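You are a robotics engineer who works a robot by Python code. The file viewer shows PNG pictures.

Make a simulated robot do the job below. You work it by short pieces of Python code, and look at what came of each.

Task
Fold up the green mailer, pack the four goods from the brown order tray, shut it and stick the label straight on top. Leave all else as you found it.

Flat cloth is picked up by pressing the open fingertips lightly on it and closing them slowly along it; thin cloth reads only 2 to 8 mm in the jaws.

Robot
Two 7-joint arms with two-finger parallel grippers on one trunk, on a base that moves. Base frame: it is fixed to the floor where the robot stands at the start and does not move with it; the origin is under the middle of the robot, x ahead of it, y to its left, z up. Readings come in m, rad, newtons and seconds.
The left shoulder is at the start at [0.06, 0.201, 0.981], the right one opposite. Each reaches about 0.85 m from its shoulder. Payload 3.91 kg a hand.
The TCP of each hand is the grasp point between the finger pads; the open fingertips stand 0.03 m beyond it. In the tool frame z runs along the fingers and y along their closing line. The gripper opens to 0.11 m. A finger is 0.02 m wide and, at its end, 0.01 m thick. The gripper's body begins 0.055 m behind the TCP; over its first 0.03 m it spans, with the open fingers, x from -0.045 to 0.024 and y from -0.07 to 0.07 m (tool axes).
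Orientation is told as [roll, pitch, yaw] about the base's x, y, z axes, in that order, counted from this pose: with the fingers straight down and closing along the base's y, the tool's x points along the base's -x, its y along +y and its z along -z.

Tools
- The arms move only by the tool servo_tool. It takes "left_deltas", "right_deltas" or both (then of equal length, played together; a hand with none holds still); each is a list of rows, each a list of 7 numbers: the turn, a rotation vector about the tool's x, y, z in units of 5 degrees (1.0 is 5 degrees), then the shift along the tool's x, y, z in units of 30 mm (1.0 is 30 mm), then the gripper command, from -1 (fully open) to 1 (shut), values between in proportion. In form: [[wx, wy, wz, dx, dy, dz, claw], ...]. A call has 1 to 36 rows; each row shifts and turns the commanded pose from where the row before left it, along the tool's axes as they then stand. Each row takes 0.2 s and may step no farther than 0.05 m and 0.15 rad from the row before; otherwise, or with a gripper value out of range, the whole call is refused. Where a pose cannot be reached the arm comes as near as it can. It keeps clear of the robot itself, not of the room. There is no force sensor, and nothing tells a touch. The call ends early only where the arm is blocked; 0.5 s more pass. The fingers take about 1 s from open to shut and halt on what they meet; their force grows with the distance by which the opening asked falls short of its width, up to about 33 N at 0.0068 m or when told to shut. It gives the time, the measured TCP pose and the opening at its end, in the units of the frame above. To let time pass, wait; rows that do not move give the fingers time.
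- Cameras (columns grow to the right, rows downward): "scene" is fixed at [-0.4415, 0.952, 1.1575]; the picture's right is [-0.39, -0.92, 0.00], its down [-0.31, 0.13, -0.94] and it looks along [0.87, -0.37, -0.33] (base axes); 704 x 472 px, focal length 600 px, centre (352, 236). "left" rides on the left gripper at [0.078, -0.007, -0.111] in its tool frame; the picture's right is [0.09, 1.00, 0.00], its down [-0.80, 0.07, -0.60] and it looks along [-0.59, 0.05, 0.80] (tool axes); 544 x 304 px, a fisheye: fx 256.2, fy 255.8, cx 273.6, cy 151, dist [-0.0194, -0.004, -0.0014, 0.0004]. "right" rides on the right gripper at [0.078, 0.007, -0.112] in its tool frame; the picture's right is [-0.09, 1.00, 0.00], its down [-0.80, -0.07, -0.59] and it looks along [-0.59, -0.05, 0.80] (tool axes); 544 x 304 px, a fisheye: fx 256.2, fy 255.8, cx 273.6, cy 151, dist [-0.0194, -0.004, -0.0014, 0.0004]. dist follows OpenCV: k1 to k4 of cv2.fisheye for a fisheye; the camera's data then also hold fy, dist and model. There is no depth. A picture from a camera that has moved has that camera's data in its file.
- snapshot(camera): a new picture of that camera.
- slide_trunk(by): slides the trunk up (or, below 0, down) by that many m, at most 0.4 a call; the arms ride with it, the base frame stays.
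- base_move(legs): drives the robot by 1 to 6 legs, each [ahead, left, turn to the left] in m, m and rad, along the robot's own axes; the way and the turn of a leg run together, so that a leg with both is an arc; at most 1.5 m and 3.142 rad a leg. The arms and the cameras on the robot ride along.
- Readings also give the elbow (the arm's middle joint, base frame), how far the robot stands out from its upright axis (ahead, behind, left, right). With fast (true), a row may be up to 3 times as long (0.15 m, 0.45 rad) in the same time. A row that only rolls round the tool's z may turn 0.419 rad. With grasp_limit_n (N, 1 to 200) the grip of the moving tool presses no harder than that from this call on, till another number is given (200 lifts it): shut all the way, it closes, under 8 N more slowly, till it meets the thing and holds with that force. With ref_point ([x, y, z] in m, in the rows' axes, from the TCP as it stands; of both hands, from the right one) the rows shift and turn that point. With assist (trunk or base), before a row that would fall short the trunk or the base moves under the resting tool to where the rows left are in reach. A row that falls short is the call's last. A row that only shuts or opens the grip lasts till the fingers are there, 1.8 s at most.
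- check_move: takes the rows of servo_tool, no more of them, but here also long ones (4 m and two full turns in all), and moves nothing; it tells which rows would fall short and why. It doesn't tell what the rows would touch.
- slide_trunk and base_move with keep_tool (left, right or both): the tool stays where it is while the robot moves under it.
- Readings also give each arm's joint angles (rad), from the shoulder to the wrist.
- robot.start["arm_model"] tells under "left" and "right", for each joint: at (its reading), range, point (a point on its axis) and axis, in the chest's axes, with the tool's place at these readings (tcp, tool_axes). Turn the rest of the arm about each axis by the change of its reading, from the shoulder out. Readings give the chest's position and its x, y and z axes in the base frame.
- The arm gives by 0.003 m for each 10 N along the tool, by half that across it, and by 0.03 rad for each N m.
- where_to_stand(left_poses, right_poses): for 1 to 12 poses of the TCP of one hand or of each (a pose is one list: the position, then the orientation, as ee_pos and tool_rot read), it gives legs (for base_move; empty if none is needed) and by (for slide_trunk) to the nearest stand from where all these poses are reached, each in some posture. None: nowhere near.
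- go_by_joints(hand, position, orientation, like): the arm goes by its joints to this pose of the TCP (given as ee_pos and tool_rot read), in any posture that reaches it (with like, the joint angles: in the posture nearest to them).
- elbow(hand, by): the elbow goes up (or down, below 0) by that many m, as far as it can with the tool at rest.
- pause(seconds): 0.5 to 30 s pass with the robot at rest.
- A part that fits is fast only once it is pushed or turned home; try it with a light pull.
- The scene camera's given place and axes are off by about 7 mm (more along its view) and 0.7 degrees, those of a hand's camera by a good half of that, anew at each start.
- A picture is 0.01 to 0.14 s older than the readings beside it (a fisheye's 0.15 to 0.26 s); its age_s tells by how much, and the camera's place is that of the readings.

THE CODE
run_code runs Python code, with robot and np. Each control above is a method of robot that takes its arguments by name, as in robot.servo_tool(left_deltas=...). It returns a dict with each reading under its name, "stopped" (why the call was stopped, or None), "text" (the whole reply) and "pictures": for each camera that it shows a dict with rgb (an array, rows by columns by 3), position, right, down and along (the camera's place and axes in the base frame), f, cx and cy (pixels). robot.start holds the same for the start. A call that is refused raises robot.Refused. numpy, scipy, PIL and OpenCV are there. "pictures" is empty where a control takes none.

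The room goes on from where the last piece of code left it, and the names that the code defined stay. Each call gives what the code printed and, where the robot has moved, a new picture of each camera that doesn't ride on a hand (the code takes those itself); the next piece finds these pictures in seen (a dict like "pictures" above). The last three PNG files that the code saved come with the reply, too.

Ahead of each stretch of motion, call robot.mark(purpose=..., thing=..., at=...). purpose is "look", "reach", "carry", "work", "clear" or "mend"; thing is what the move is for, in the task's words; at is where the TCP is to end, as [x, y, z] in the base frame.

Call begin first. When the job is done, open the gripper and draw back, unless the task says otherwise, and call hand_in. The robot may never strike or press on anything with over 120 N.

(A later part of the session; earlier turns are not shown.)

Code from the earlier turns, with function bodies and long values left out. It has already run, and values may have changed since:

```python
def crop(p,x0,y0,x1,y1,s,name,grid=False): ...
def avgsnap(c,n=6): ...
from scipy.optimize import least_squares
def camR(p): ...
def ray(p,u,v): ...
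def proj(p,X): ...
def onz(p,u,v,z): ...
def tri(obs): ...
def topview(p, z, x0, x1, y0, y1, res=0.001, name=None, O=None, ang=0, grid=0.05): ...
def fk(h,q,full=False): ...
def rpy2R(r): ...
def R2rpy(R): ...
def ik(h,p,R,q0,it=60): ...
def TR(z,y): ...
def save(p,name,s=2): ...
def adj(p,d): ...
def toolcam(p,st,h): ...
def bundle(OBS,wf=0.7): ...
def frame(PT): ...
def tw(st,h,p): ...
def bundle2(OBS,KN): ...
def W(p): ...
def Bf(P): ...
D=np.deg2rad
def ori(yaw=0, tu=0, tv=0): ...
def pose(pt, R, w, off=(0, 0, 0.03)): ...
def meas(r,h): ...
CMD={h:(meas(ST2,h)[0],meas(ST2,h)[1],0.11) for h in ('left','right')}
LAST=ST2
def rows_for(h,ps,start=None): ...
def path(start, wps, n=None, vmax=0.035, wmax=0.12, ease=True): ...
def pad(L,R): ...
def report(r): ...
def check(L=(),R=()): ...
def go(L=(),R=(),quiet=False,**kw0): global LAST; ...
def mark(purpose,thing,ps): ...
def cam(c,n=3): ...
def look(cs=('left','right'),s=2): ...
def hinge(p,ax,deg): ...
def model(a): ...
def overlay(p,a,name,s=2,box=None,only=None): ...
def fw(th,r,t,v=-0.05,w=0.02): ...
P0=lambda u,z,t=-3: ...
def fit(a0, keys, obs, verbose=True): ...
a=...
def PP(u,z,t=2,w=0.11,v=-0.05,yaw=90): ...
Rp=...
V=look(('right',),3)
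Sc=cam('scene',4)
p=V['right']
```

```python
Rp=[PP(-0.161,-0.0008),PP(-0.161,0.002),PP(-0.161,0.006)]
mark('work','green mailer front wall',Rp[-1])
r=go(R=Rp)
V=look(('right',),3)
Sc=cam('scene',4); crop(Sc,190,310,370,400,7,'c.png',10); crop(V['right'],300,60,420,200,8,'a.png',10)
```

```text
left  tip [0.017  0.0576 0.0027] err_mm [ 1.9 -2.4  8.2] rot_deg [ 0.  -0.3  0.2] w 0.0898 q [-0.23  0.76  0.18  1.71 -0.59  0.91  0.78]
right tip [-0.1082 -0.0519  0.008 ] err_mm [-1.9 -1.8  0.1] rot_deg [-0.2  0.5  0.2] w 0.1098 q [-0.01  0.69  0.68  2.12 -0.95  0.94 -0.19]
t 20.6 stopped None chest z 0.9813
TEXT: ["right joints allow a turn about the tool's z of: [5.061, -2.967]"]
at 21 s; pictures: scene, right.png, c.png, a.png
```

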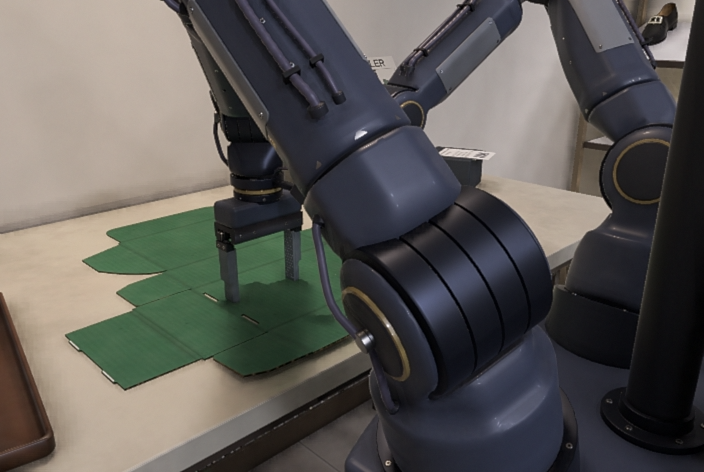

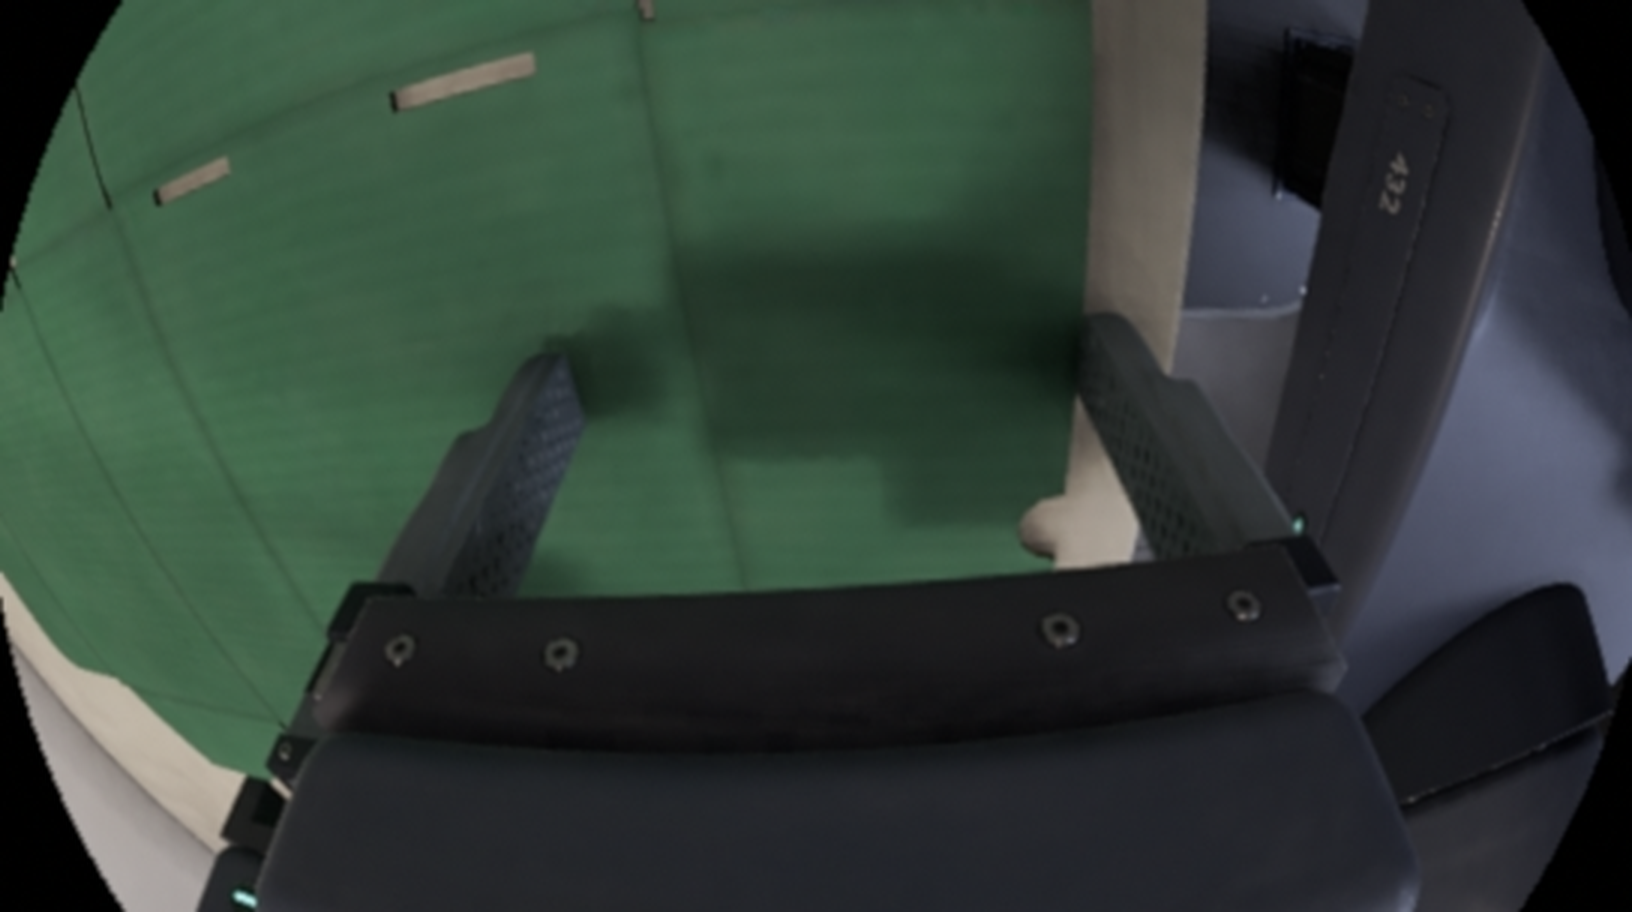

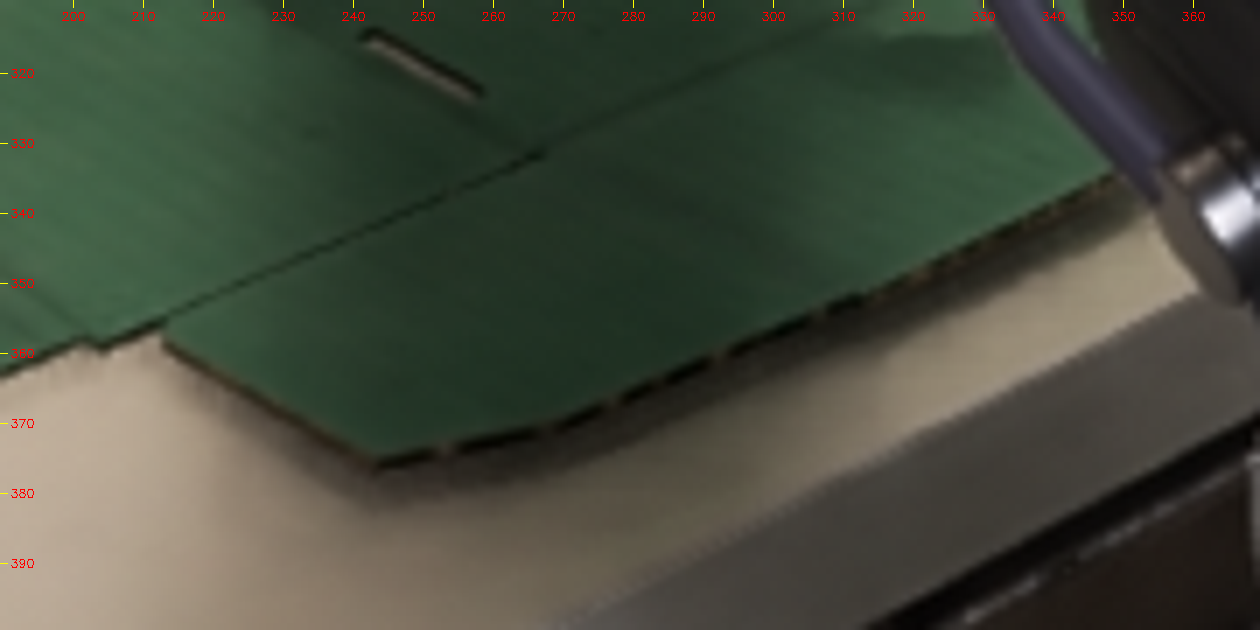

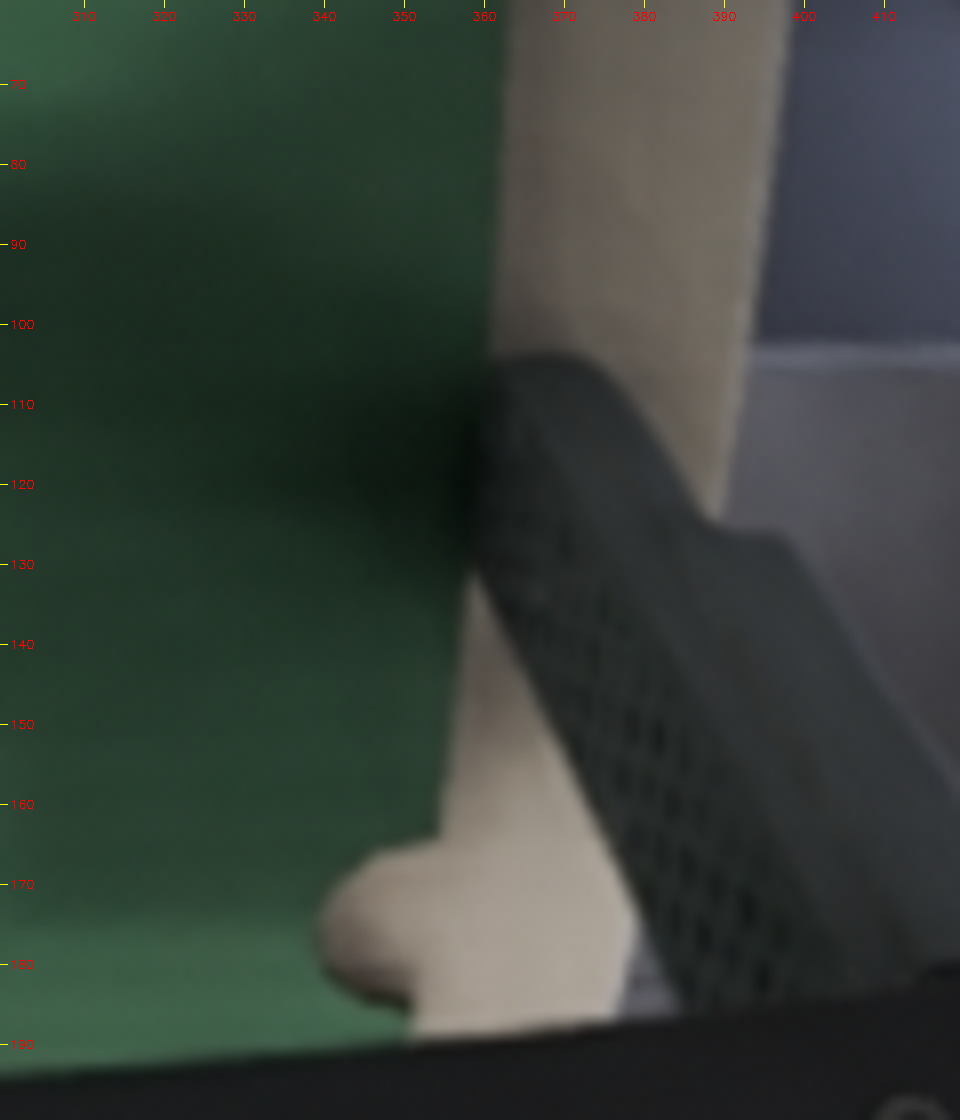

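```python
def fwp(th,r,t,w=0.11,uh=-0.080): return PP(uh-r*np.cos(D(th)),r*np.sin(D(th)),t,w)
Rp=[fwp(*a) for a in [(9,.0805,2),(15,.080,2),(22,.0795,2),(29,.079,3),(36,.0785,5),(43,.0775,9),(50,.076,14),(57,.073,19),(64,.068,22)]]
mark('work','green mailer front wall',Rp[-1])
r=go(R=Rp)
V=look(('left','right'),2)
```

```text
left  tip [0.0175 0.056  0.0045] err_mm [ 2.2 -4.  10. ] rot_deg [-0.1 -0.5  0.4] w 0.0898 q [-0.23  0.76  0.18  1.71 -0.59  0.9   0.79]
right tip [-0.058  -0.0497  0.0825] err_mm [0.9 0.3 0.8] rot_deg [-0.   0.2  0.2] w 0.1098 q [-0.08  0.47  0.71  2.15 -1.12  0.93 -0.05]
t 22.8 stopped None chest z 0.981
TEXT: ["right joints allow a turn about the tool's z of: [3.142, -2.967]"]
at 23 s; pictures: scene, left.png, right.png
```

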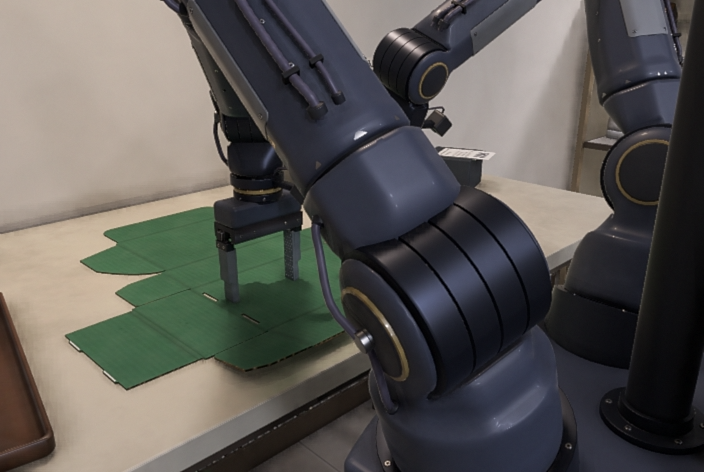

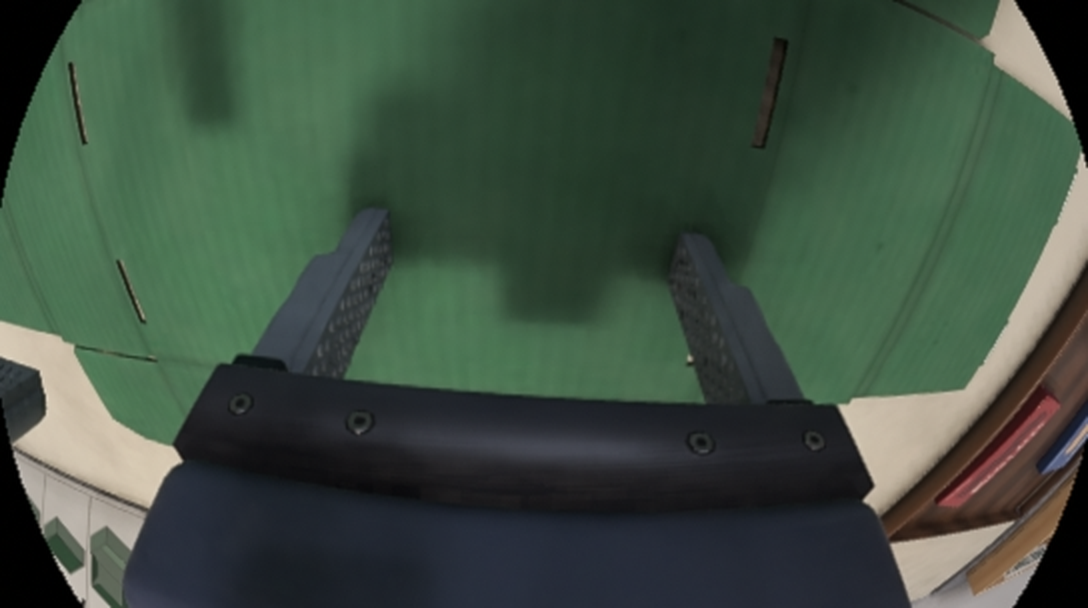

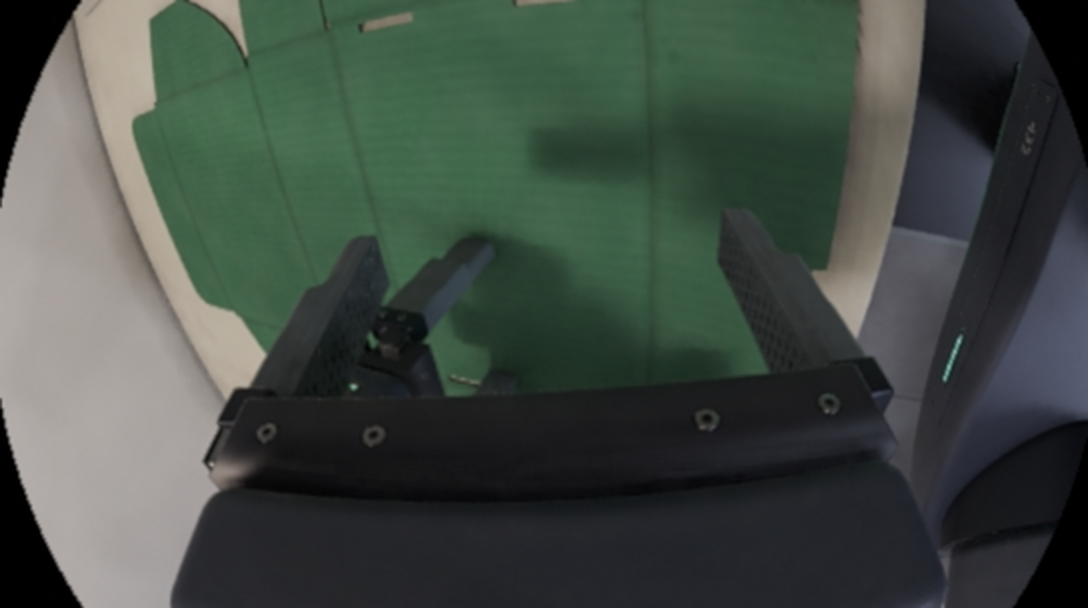

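```python
def fit(a0,keys,obs,verbose=True):
    def res(x):
        a=dict(a0); a.update(zip(keys,x)); M=model(a)
        return np.concatenate([proj(p,M[n].mean(0) if i is None else M[n][i])[0]-(u,v) for p,n,i,u,v in obs])
    x0=np.array([a0.get(k,0.) for k in keys],float)
    s=least_squares(res,x0,x_scale=[0.001 if k in('du','dv','dz') else 1 for k in keys])
    a=dict(a0); a.update(zip(keys,s.x))
    if verbose: print({k:round(float(a[k]),4) for k in keys},'res',s.fun.round(1))
    return a
Sc=cam('scene',4); p=V['left']
A=fit(dict(dz=0.0015),['du','dv','yaw','f'],[(p,'slotRF',None,38.5,51),(p,'slotRB',None,65,145),(p,'slotLF',None,384,46),(p,'iL',2,483,193.5),(Sc,'efL',2,246.5,370),(Sc,'iL',1,127,389),(V['right'],'slotRB',None,193,11)])
overlay(Sc,A,'a.png',4,(50,190,380,400)); overlay(V['right'],A,'b.png',3); crop(Sc,190,310,370,400,7,'c.png',10)
```

```text
{'du': 0.0054, 'dv': -0.0017, 'yaw': 1.697, 'f': 7.1492} res [ 1.2 -0.   1.6  0.3  0.7 -0.9 -1.1 -0.1 -0.2  0.   0.6 -1.8  0.1 -1.2]
at 23 s; pictures: a.png, b.png, c.png
```

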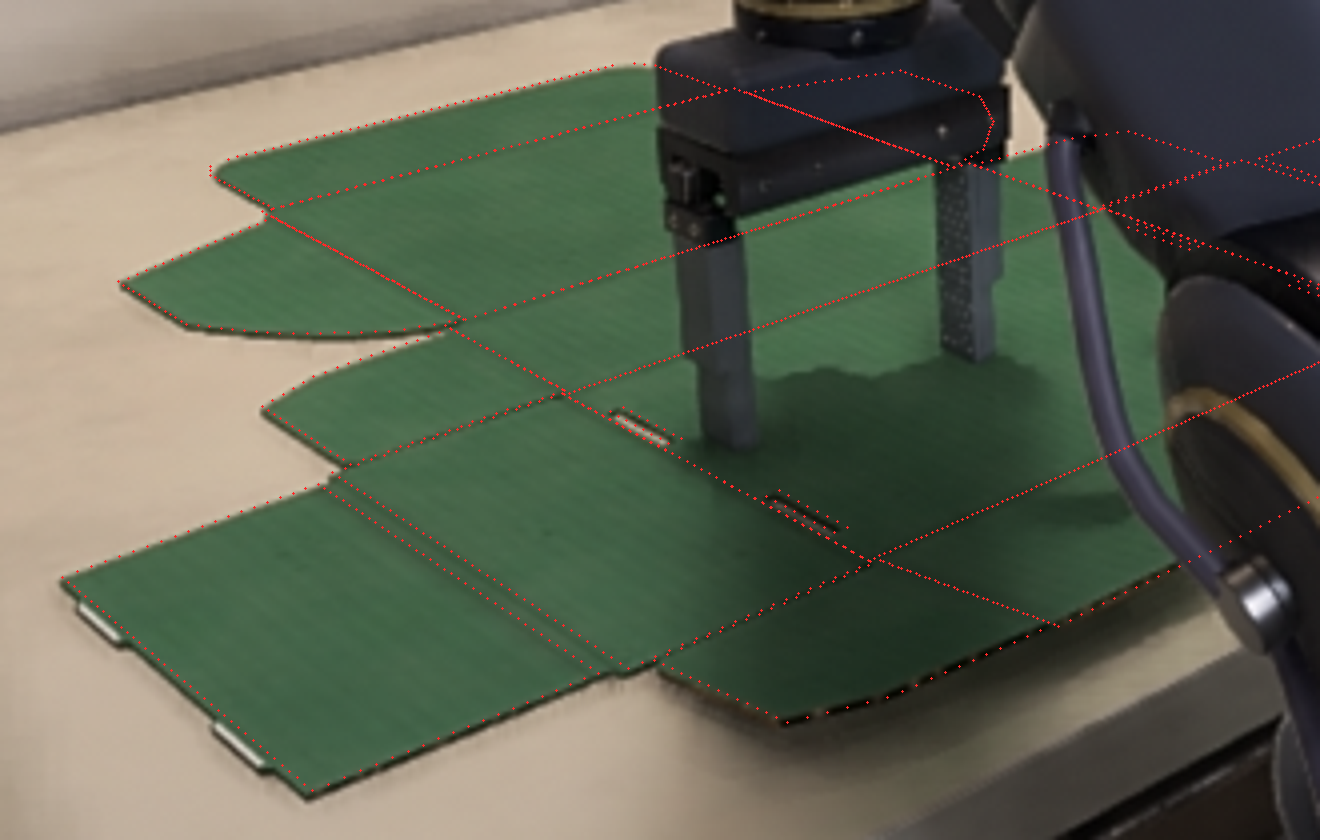

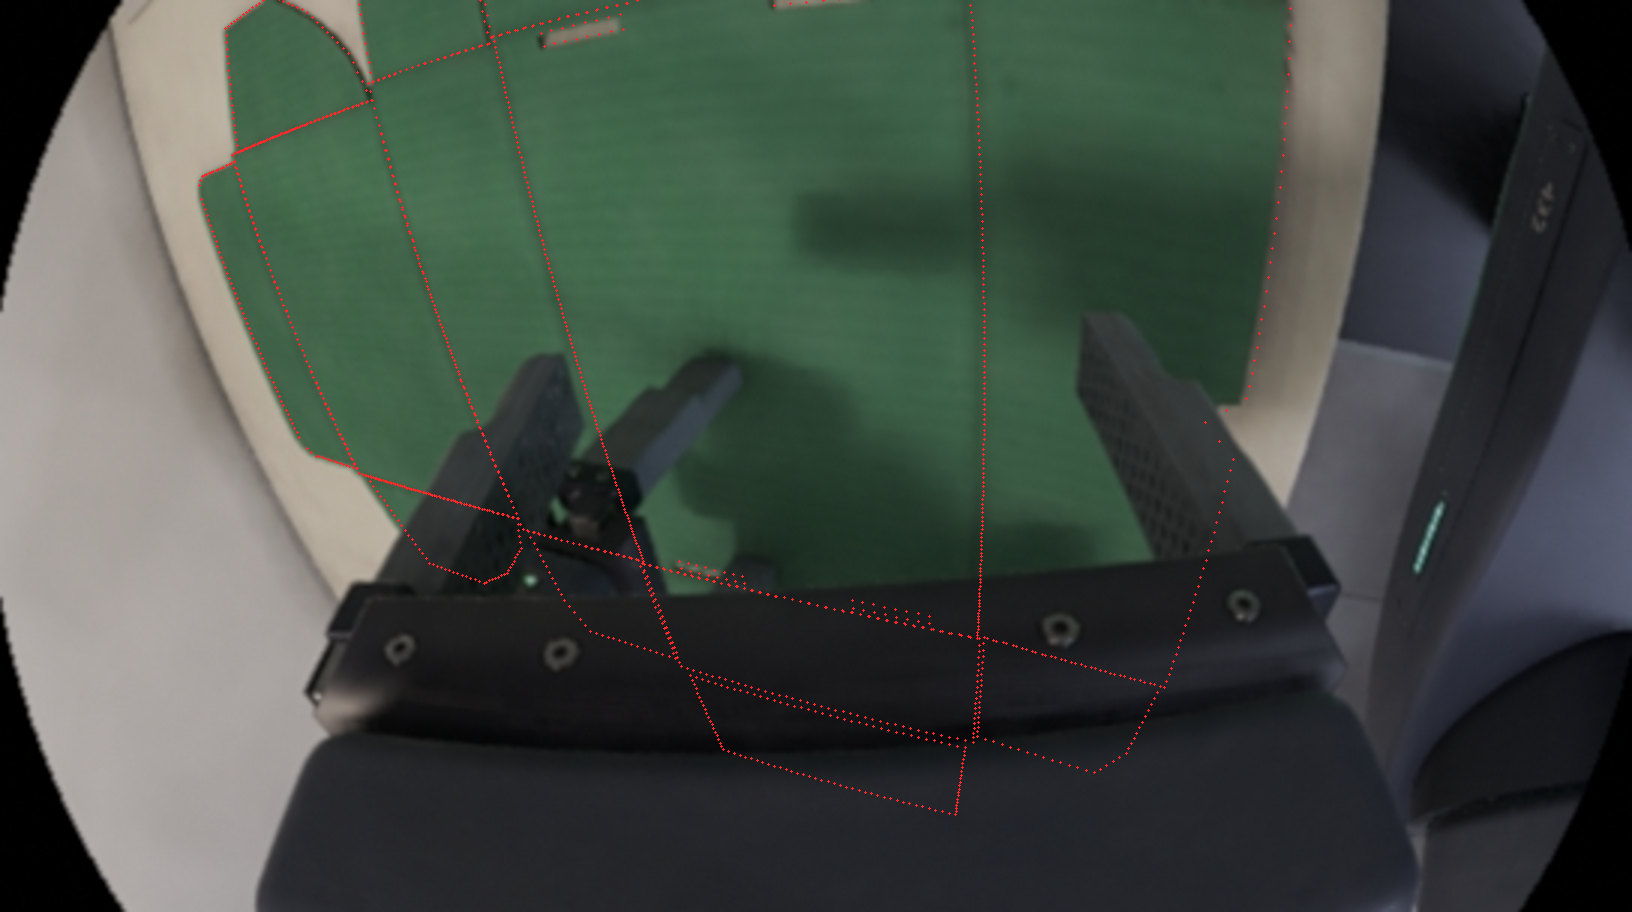

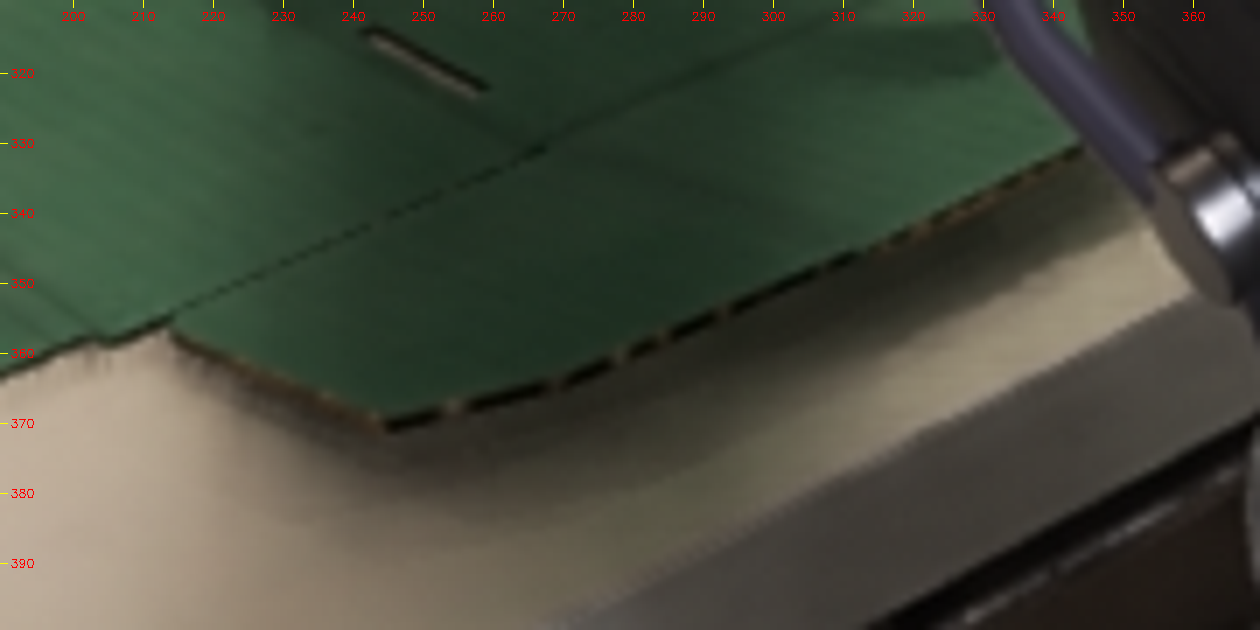

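```python
UH=-0.0766
def fwp(th,r,t,w=0.05,uh=UH): return PP(uh-r*np.cos(D(th)),0.001+r*np.sin(D(th)),t,w,yaw=91.7)
Rp=path(CMD['right'],[PP(-0.155,0.040,32,0.06,yaw=91.7),PP(-0.166,0.020,35,0.05,yaw=91.7),PP(-0.163,0.0062,35,0.05,yaw=91.7)],vmax=0.025)
Rp+=[PP(-0.158,0.0062,35,0.05,yaw=91.7),PP(-0.1545,0.0065,35,0.05,yaw=91.7)]
Rp+=[fwp(*a) for a in [(9,.0775,35),(16,.076,36),(24,.073,38),(33,.069,38),(44,.065,38),(57,.062,37),(72,.062,35),(88,.062,33)]]
check(R=Rp)
mark('mend','green mailer front wall',Rp[-1])
r=go(R=Rp)
V=look(('left','right'),2)
```

```text
16 rows: every row is in reach
left  tip [0.0174 0.0562 0.0045] err_mm [ 2.1 -3.7 10. ] rot_deg [-0.1 -0.5  0.4] w 0.0899 q [-0.23  0.76  0.18  1.71 -0.59  0.9   0.79]
right tip [-0.0593 -0.0487  0.0769] err_mm [-1.3  0.5  0.5] rot_deg [-0.   0.4  0.1] w 0.0508 q [-0.21  0.46  0.62  2.29 -1.42  0.9   0.26]
t 26.6 stopped None chest z 0.981
TEXT: ["right joints allow a turn about the tool's z of: [2.793, -3.316]"]
at 27 s; pictures: scene, left.png, right.png
```

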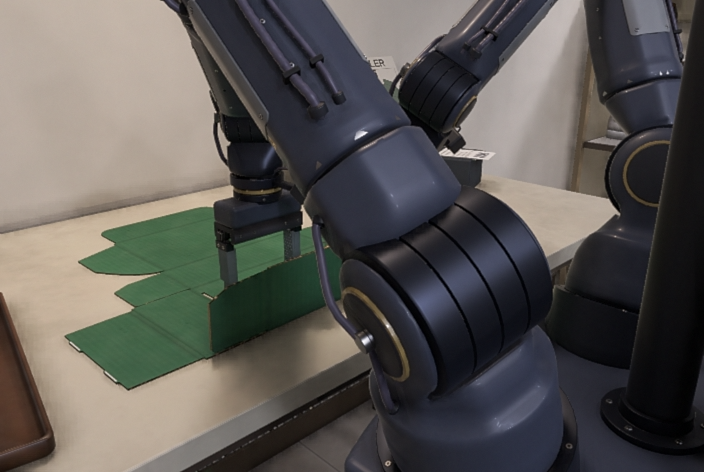

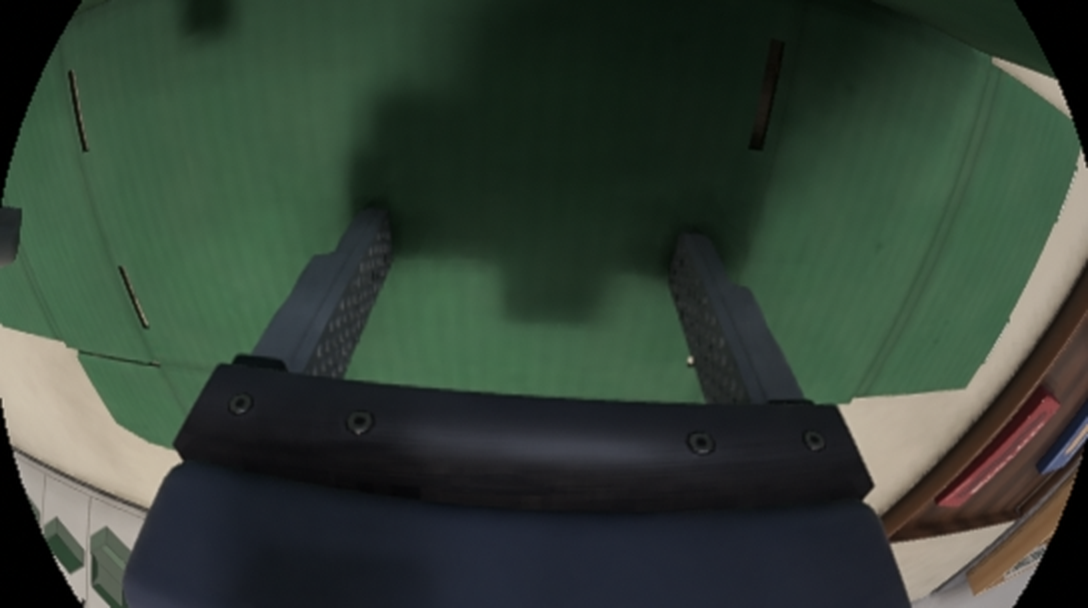

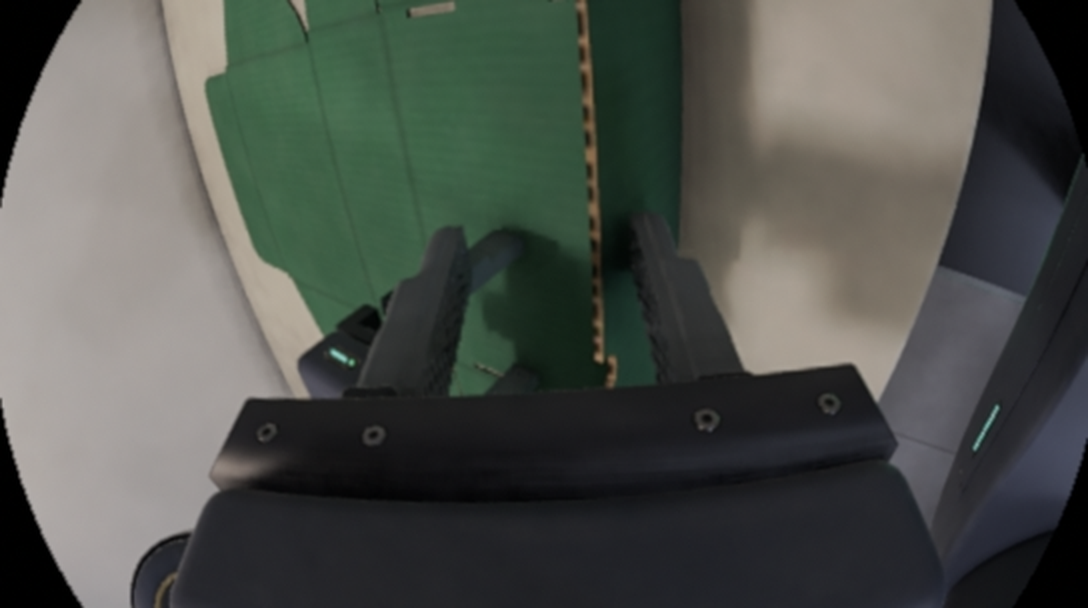

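```python
UH=-0.0755
Rp=[fwp(*a,uh=UH) for a in [(100,.063,31),(112,.064,28),(121,.064,26),(124,.064,25),(118,.065,26),(102,.066,28),(84,.067,28),(72,.068,28)]]
mark('work','green mailer front wall',Rp[3])
r=go(R=Rp)
V=look(('left','right'),2); Sc=cam('scene',3)
```

```text
left  tip [0.0174 0.0562 0.0045] err_mm [ 2.1 -3.7 10. ] rot_deg [-0.1 -0.5  0.4] w 0.0899 q [-0.23  0.76  0.18  1.71 -0.59  0.9   0.79]
right tip [-0.0748 -0.0503  0.0783] err_mm [-0.3 -1.2  0.9] rot_deg [-0.  -0.   0.4] w 0.0504 q [-0.2   0.43  0.64  2.27 -1.26  0.89  0.13]
t 28.5 stopped None chest z 0.981
TEXT: ["right joints allow a turn about the tool's z of: [2.967, -3.142]"]
at 29 s; pictures: scene, left.png, right.png
```

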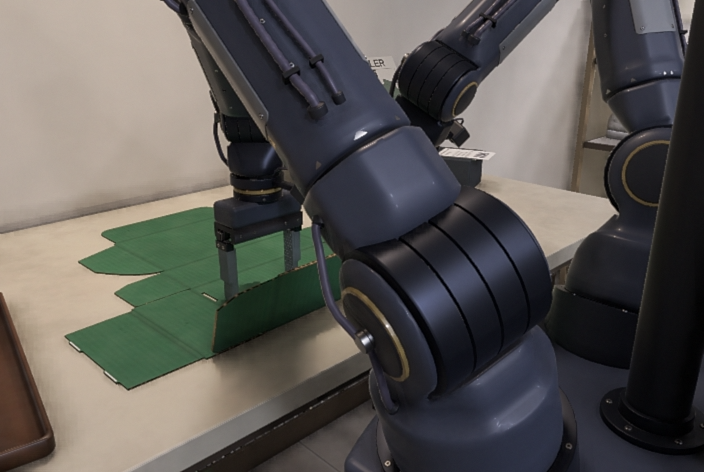

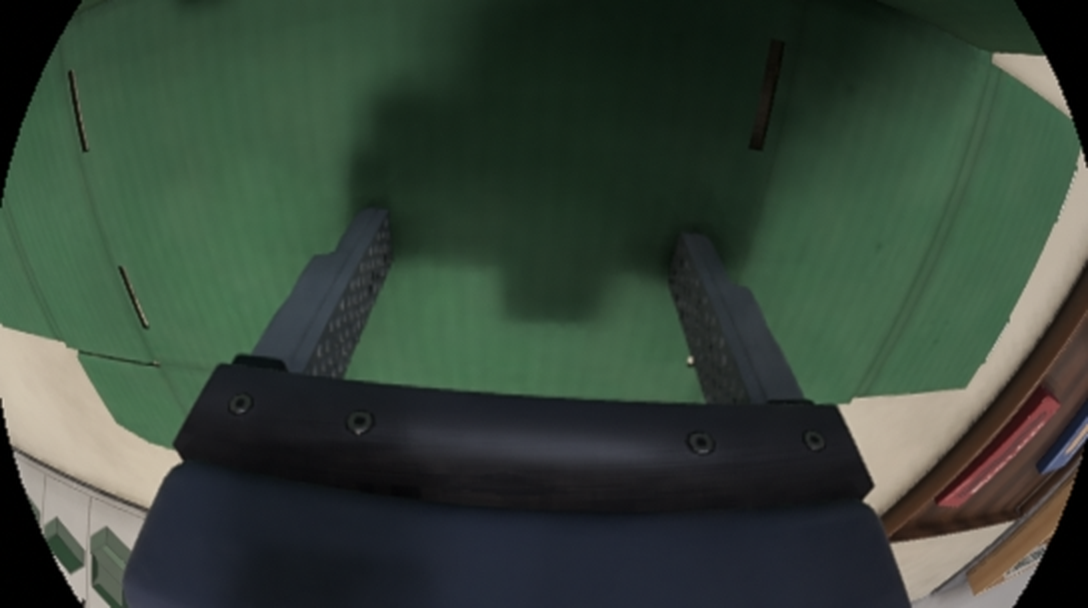

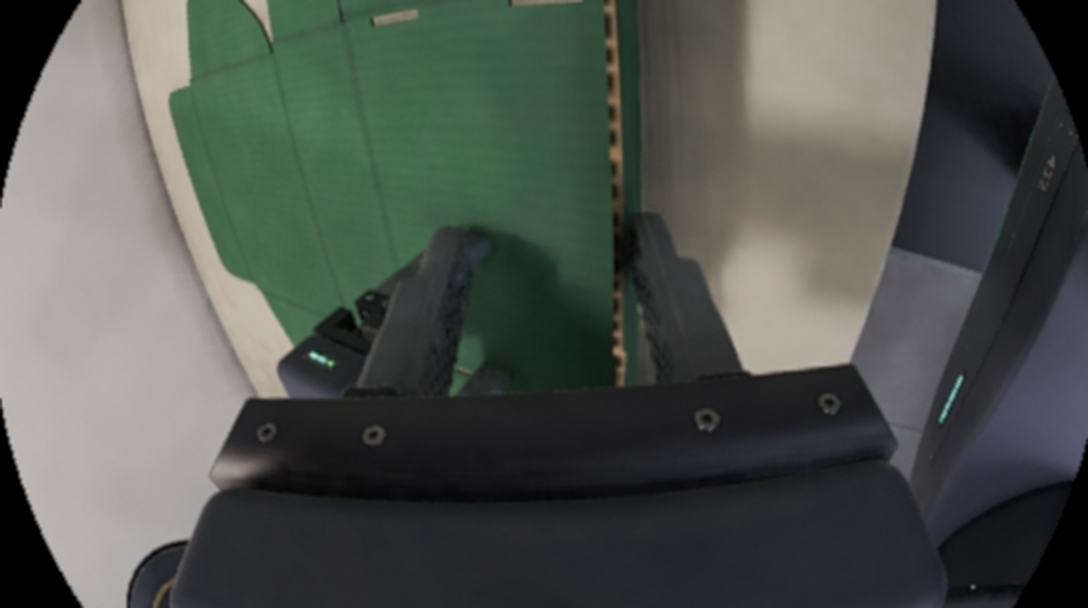

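```python
p=V['left']
A=fit(A,['du','dv','yaw'],[(p,'slotRF',None,38.8,55),(p,'slotRB',None,66.5,148),(p,'slotLF',None,383,47),(p,'iL',2,483.5,193),(Sc,'iL',1,127.5,389),(V['right'],'slotRB',None,197,8.5)])
A['f']=75
overlay(Sc,A,'a.png',6,(180,240,360,380)); overlay(V['right'],A,'b.png',3)
```

```text
{'du': 0.0069, 'dv': -0.0013, 'yaw': 2.1016} res [ 1.3 -0.9  1.3 -0.4  1.1 -0.8 -1.  -0.   0.6 -1.6 -2.6 -1.4]
at 29 s; pictures: a.png, b.png
```

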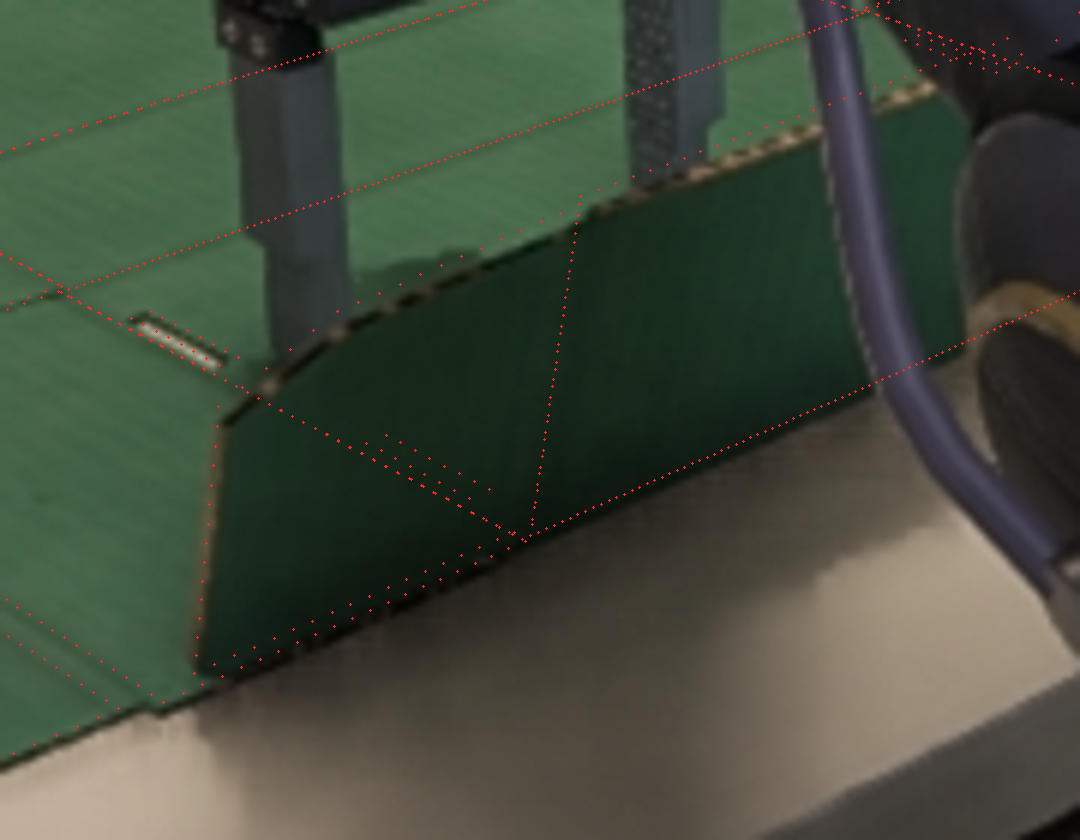

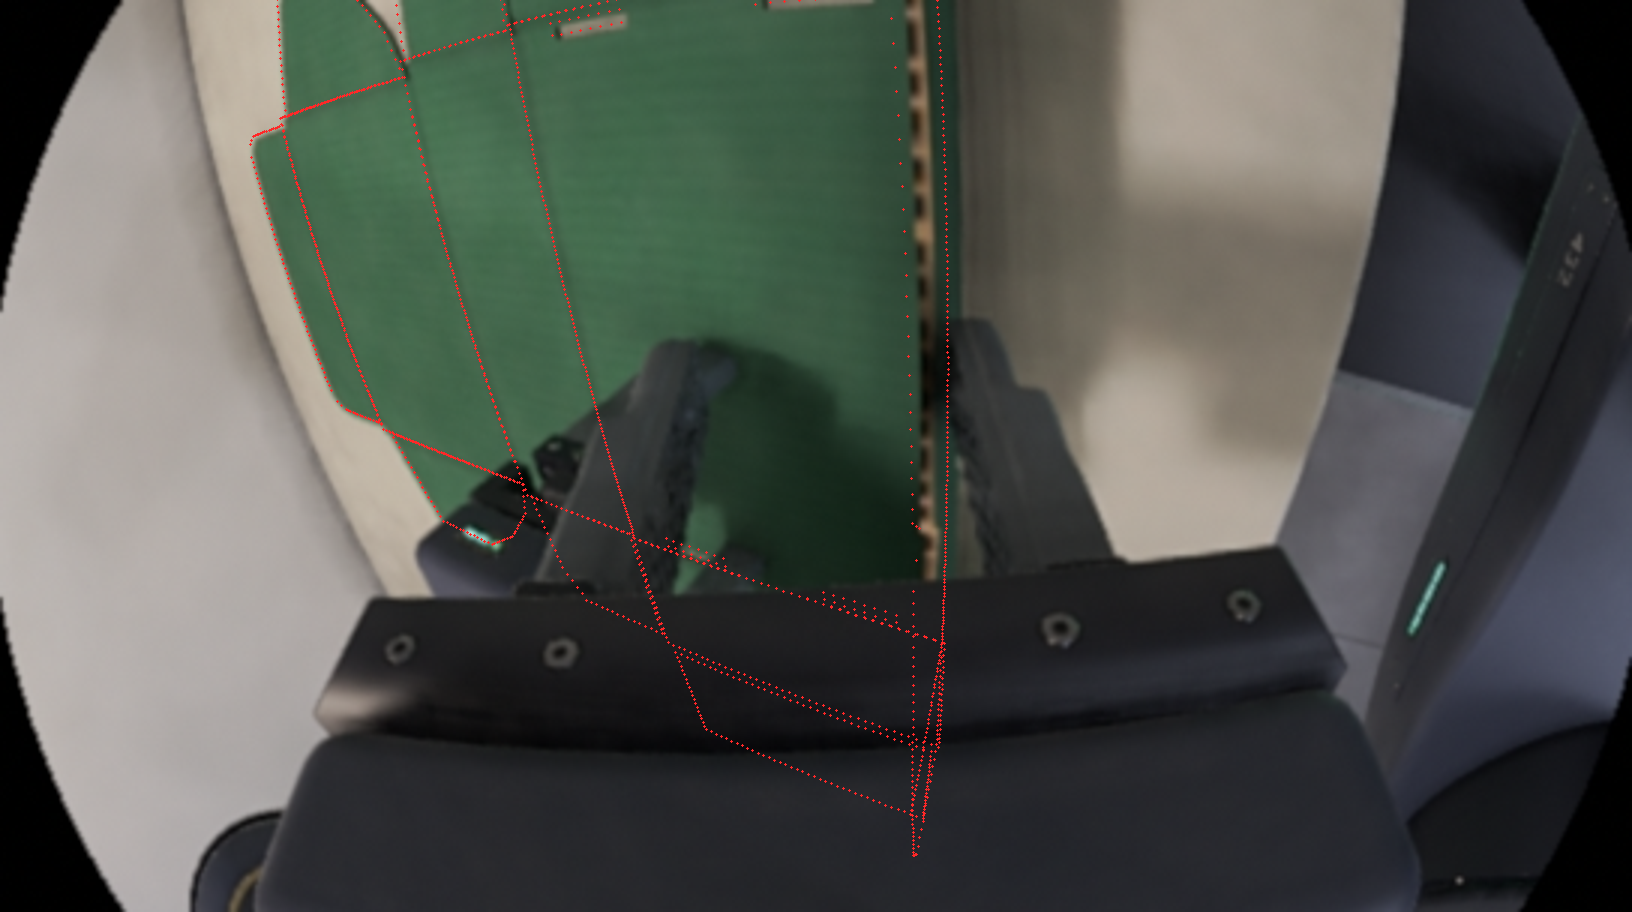

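```python
Rp=[fwp(*a,uh=UH) for a in [(60,.069,28),(46,.070,28),(36,.072,28)]]
mark('clear','green mailer front wall',Rp[-1])
r=go(R=Rp)
V=look(('right',),2); Sc=cam('scene',3)
A['f']=55
overlay(Sc,A,'a.png',6,(180,240,360,380))
```

```text
left  tip [0.0174 0.0562 0.0045] err_mm [ 2.1 -3.7 10. ] rot_deg [-0.1 -0.5  0.4] w 0.0899 q [-0.23  0.76  0.18  1.71 -0.59  0.9   0.79]
right tip [-0.1134 -0.048   0.057 ] err_mm [-1.7  1.2  2. ] rot_deg [-0.1  0.   0.3] w 0.0504 q [-0.26  0.47  0.66  2.39 -1.35  0.9   0.35]
t 29.5 stopped None chest z 0.9812
TEXT: ["right joints allow a turn about the tool's z of: [2.618, -3.316]"]
at 30 s; pictures: scene, right.png, a.png
```

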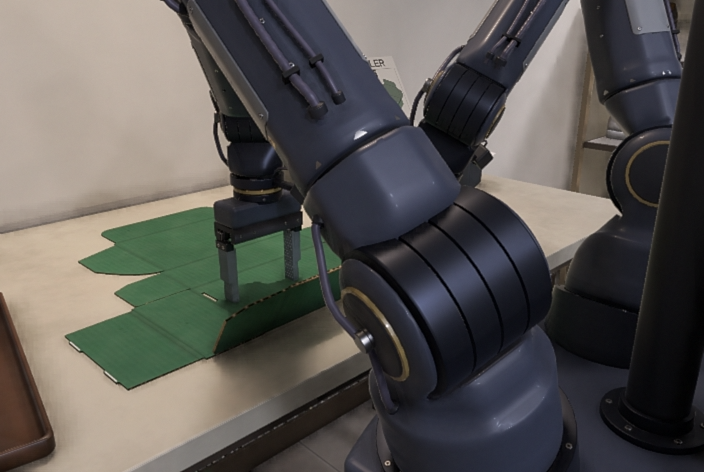

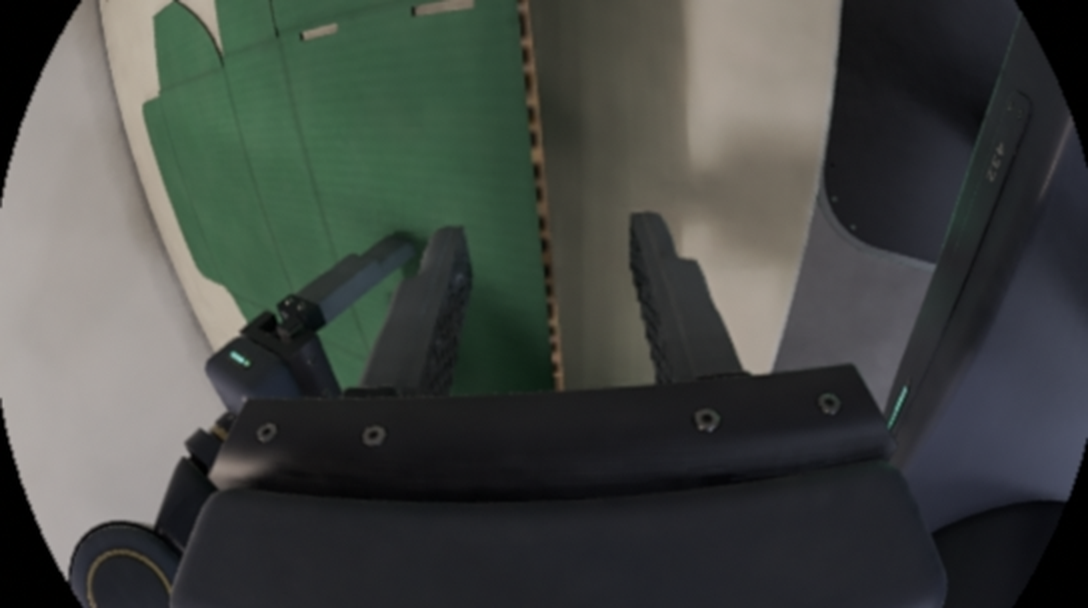

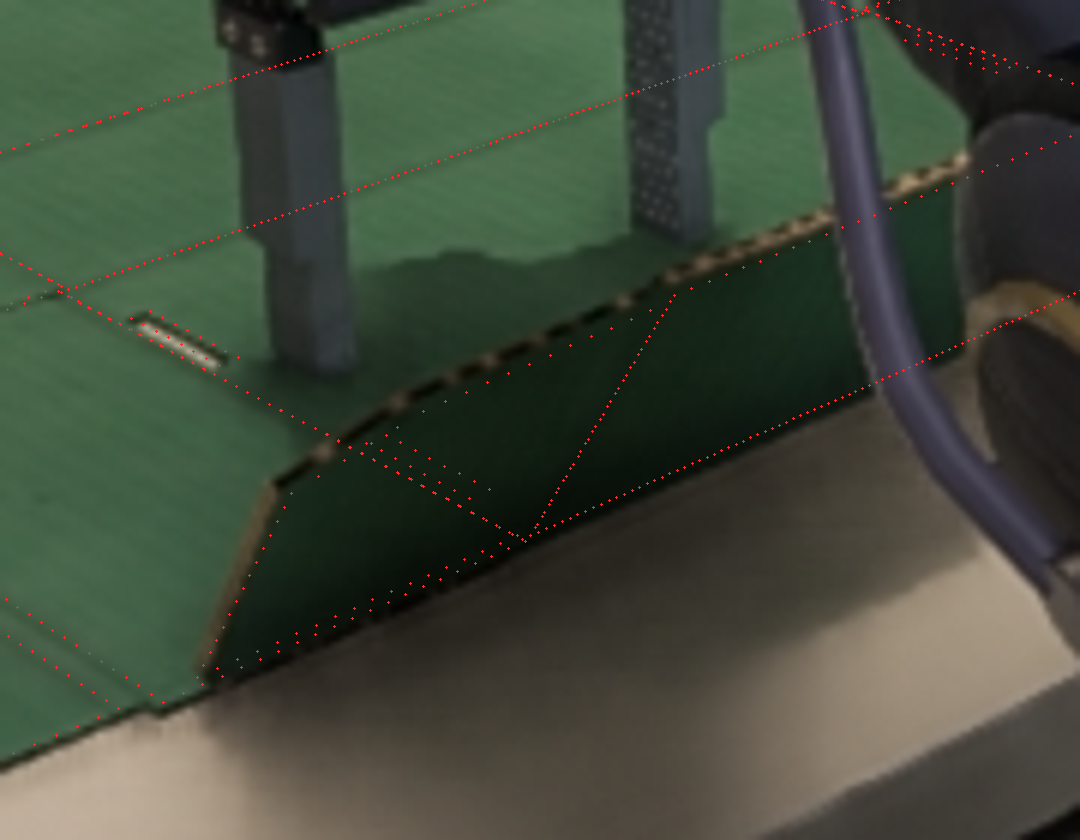

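```python
UH=-0.0745
def fwp(th,r,t,w=0.05,uh=UH,v=-0.075): return PP(uh-r*np.cos(D(th)),0.0015+r*np.sin(D(th)),t,w,v=v,yaw=92)
Rp=[fwp(44,.068,28,v=-0.06),fwp(56,.065,28,v=-0.073)]+[fwp(*a) for a in [(72,.063,28),(90,.062,27),(108,.062,24),(126,.062,20),(143,.062,15),(157,.062,11),(167,.062,8),(171,.062,7),(171,.062,7),(171,.062,7)]]
mark('work','green mailer front wall',Rp[-1])
r=go(R=Rp)
V=look(('left','right'),2)
```

```text
left  tip [0.0173 0.0562 0.0045] err_mm [ 2.  -3.8 10. ] rot_deg [-0.1 -0.5  0.4] w 0.0899 q [-0.23  0.76  0.18  1.71 -0.59  0.9   0.79]
right tip [ 0.0096 -0.073   0.0249] err_mm [-1.1  1.2 10.8] rot_deg [-0.2  1.4  0.3] w 0.051 q [ 0.06  0.74  0.61  1.82 -0.94  1.01 -0.53]
t 32.2 stopped None chest z 0.9801
TEXT: ["right joints allow a turn about the tool's z of: [2.793, -2.618]"]
at 32 s; pictures: scene, left.png, right.png
```

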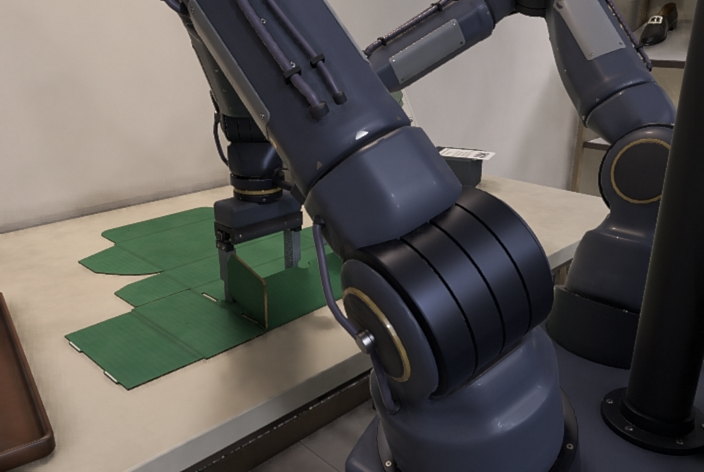

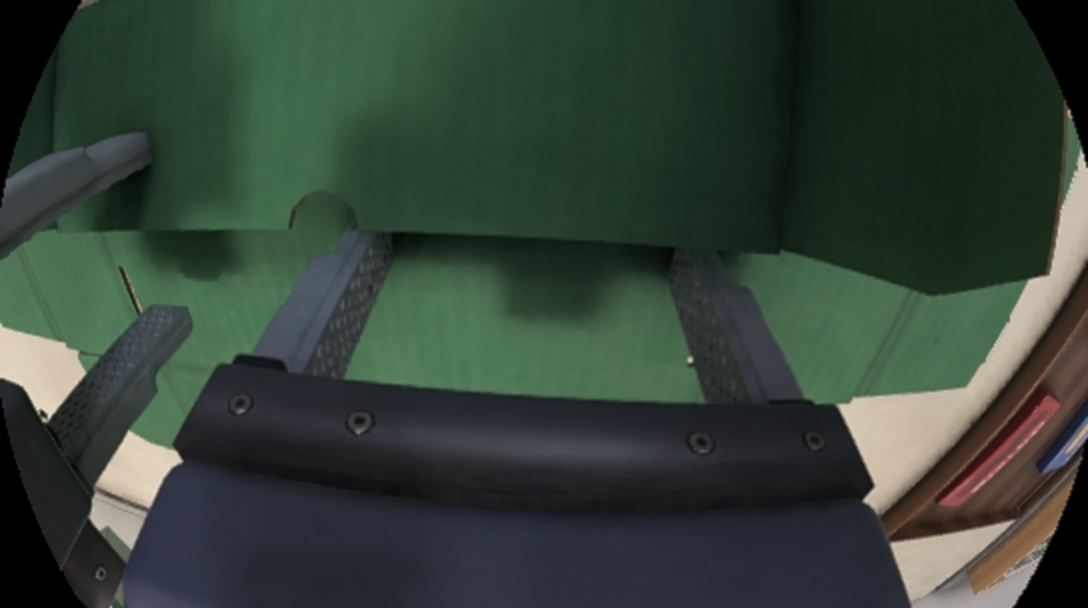

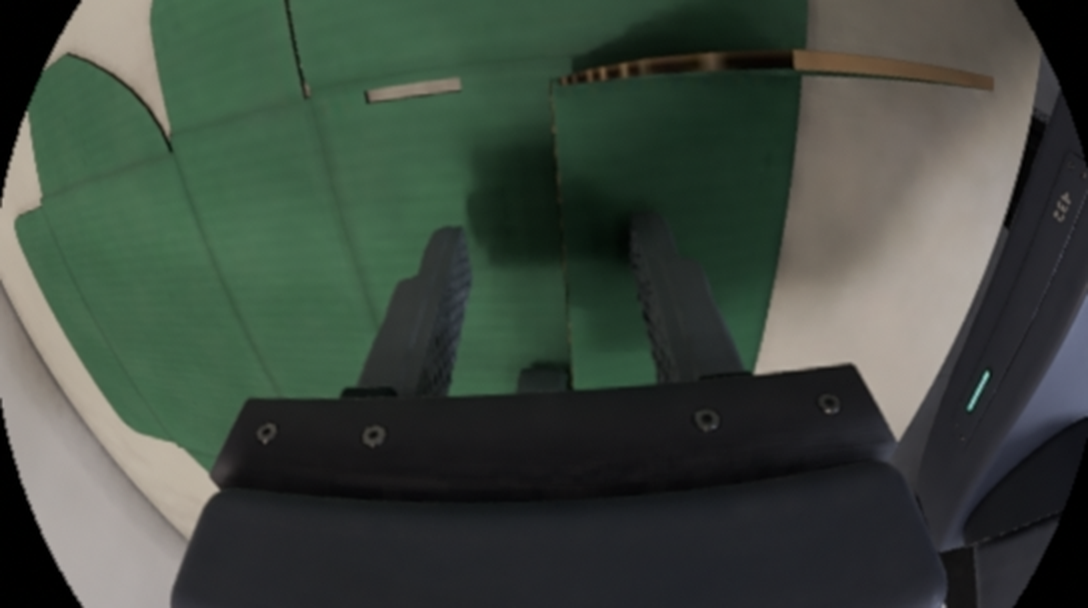

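```python
Rp=[fwp(*a) for a in [(160,.062,10),(145,.063,14),(125,.064,18),(103,.065,20),(82,.066,20),(66,.067,20),(56,.068,20)]]
mark('clear','green mailer front wall',Rp[-1])
r=go(R=Rp)
V=look(('left','right'),2); Sc=cam('scene',3)
A['f']=75
overlay(Sc,A,'a.png',6,(180,240,360,380))
```

```text
left  tip [0.0173 0.0563 0.0045] err_mm [ 2.  -3.7 10. ] rot_deg [-0.1 -0.5  0.4] w 0.0899 q [-0.23  0.76  0.18  1.71 -0.59  0.9   0.79]
right tip [-0.089  -0.0748  0.0677] err_mm [-0.1 -0.6  1.2] rot_deg [-0.1 -0.2 -0. ] w 0.0502 q [-0.07  0.38  0.67  2.28 -1.09  0.85 -0.09]
t 34.1 stopped None chest z 0.9806
TEXT: ["right joints allow a turn about the tool's z of: [3.316, -2.967]"]
at 34 s; pictures: scene, left.png, right.png, a.png
```

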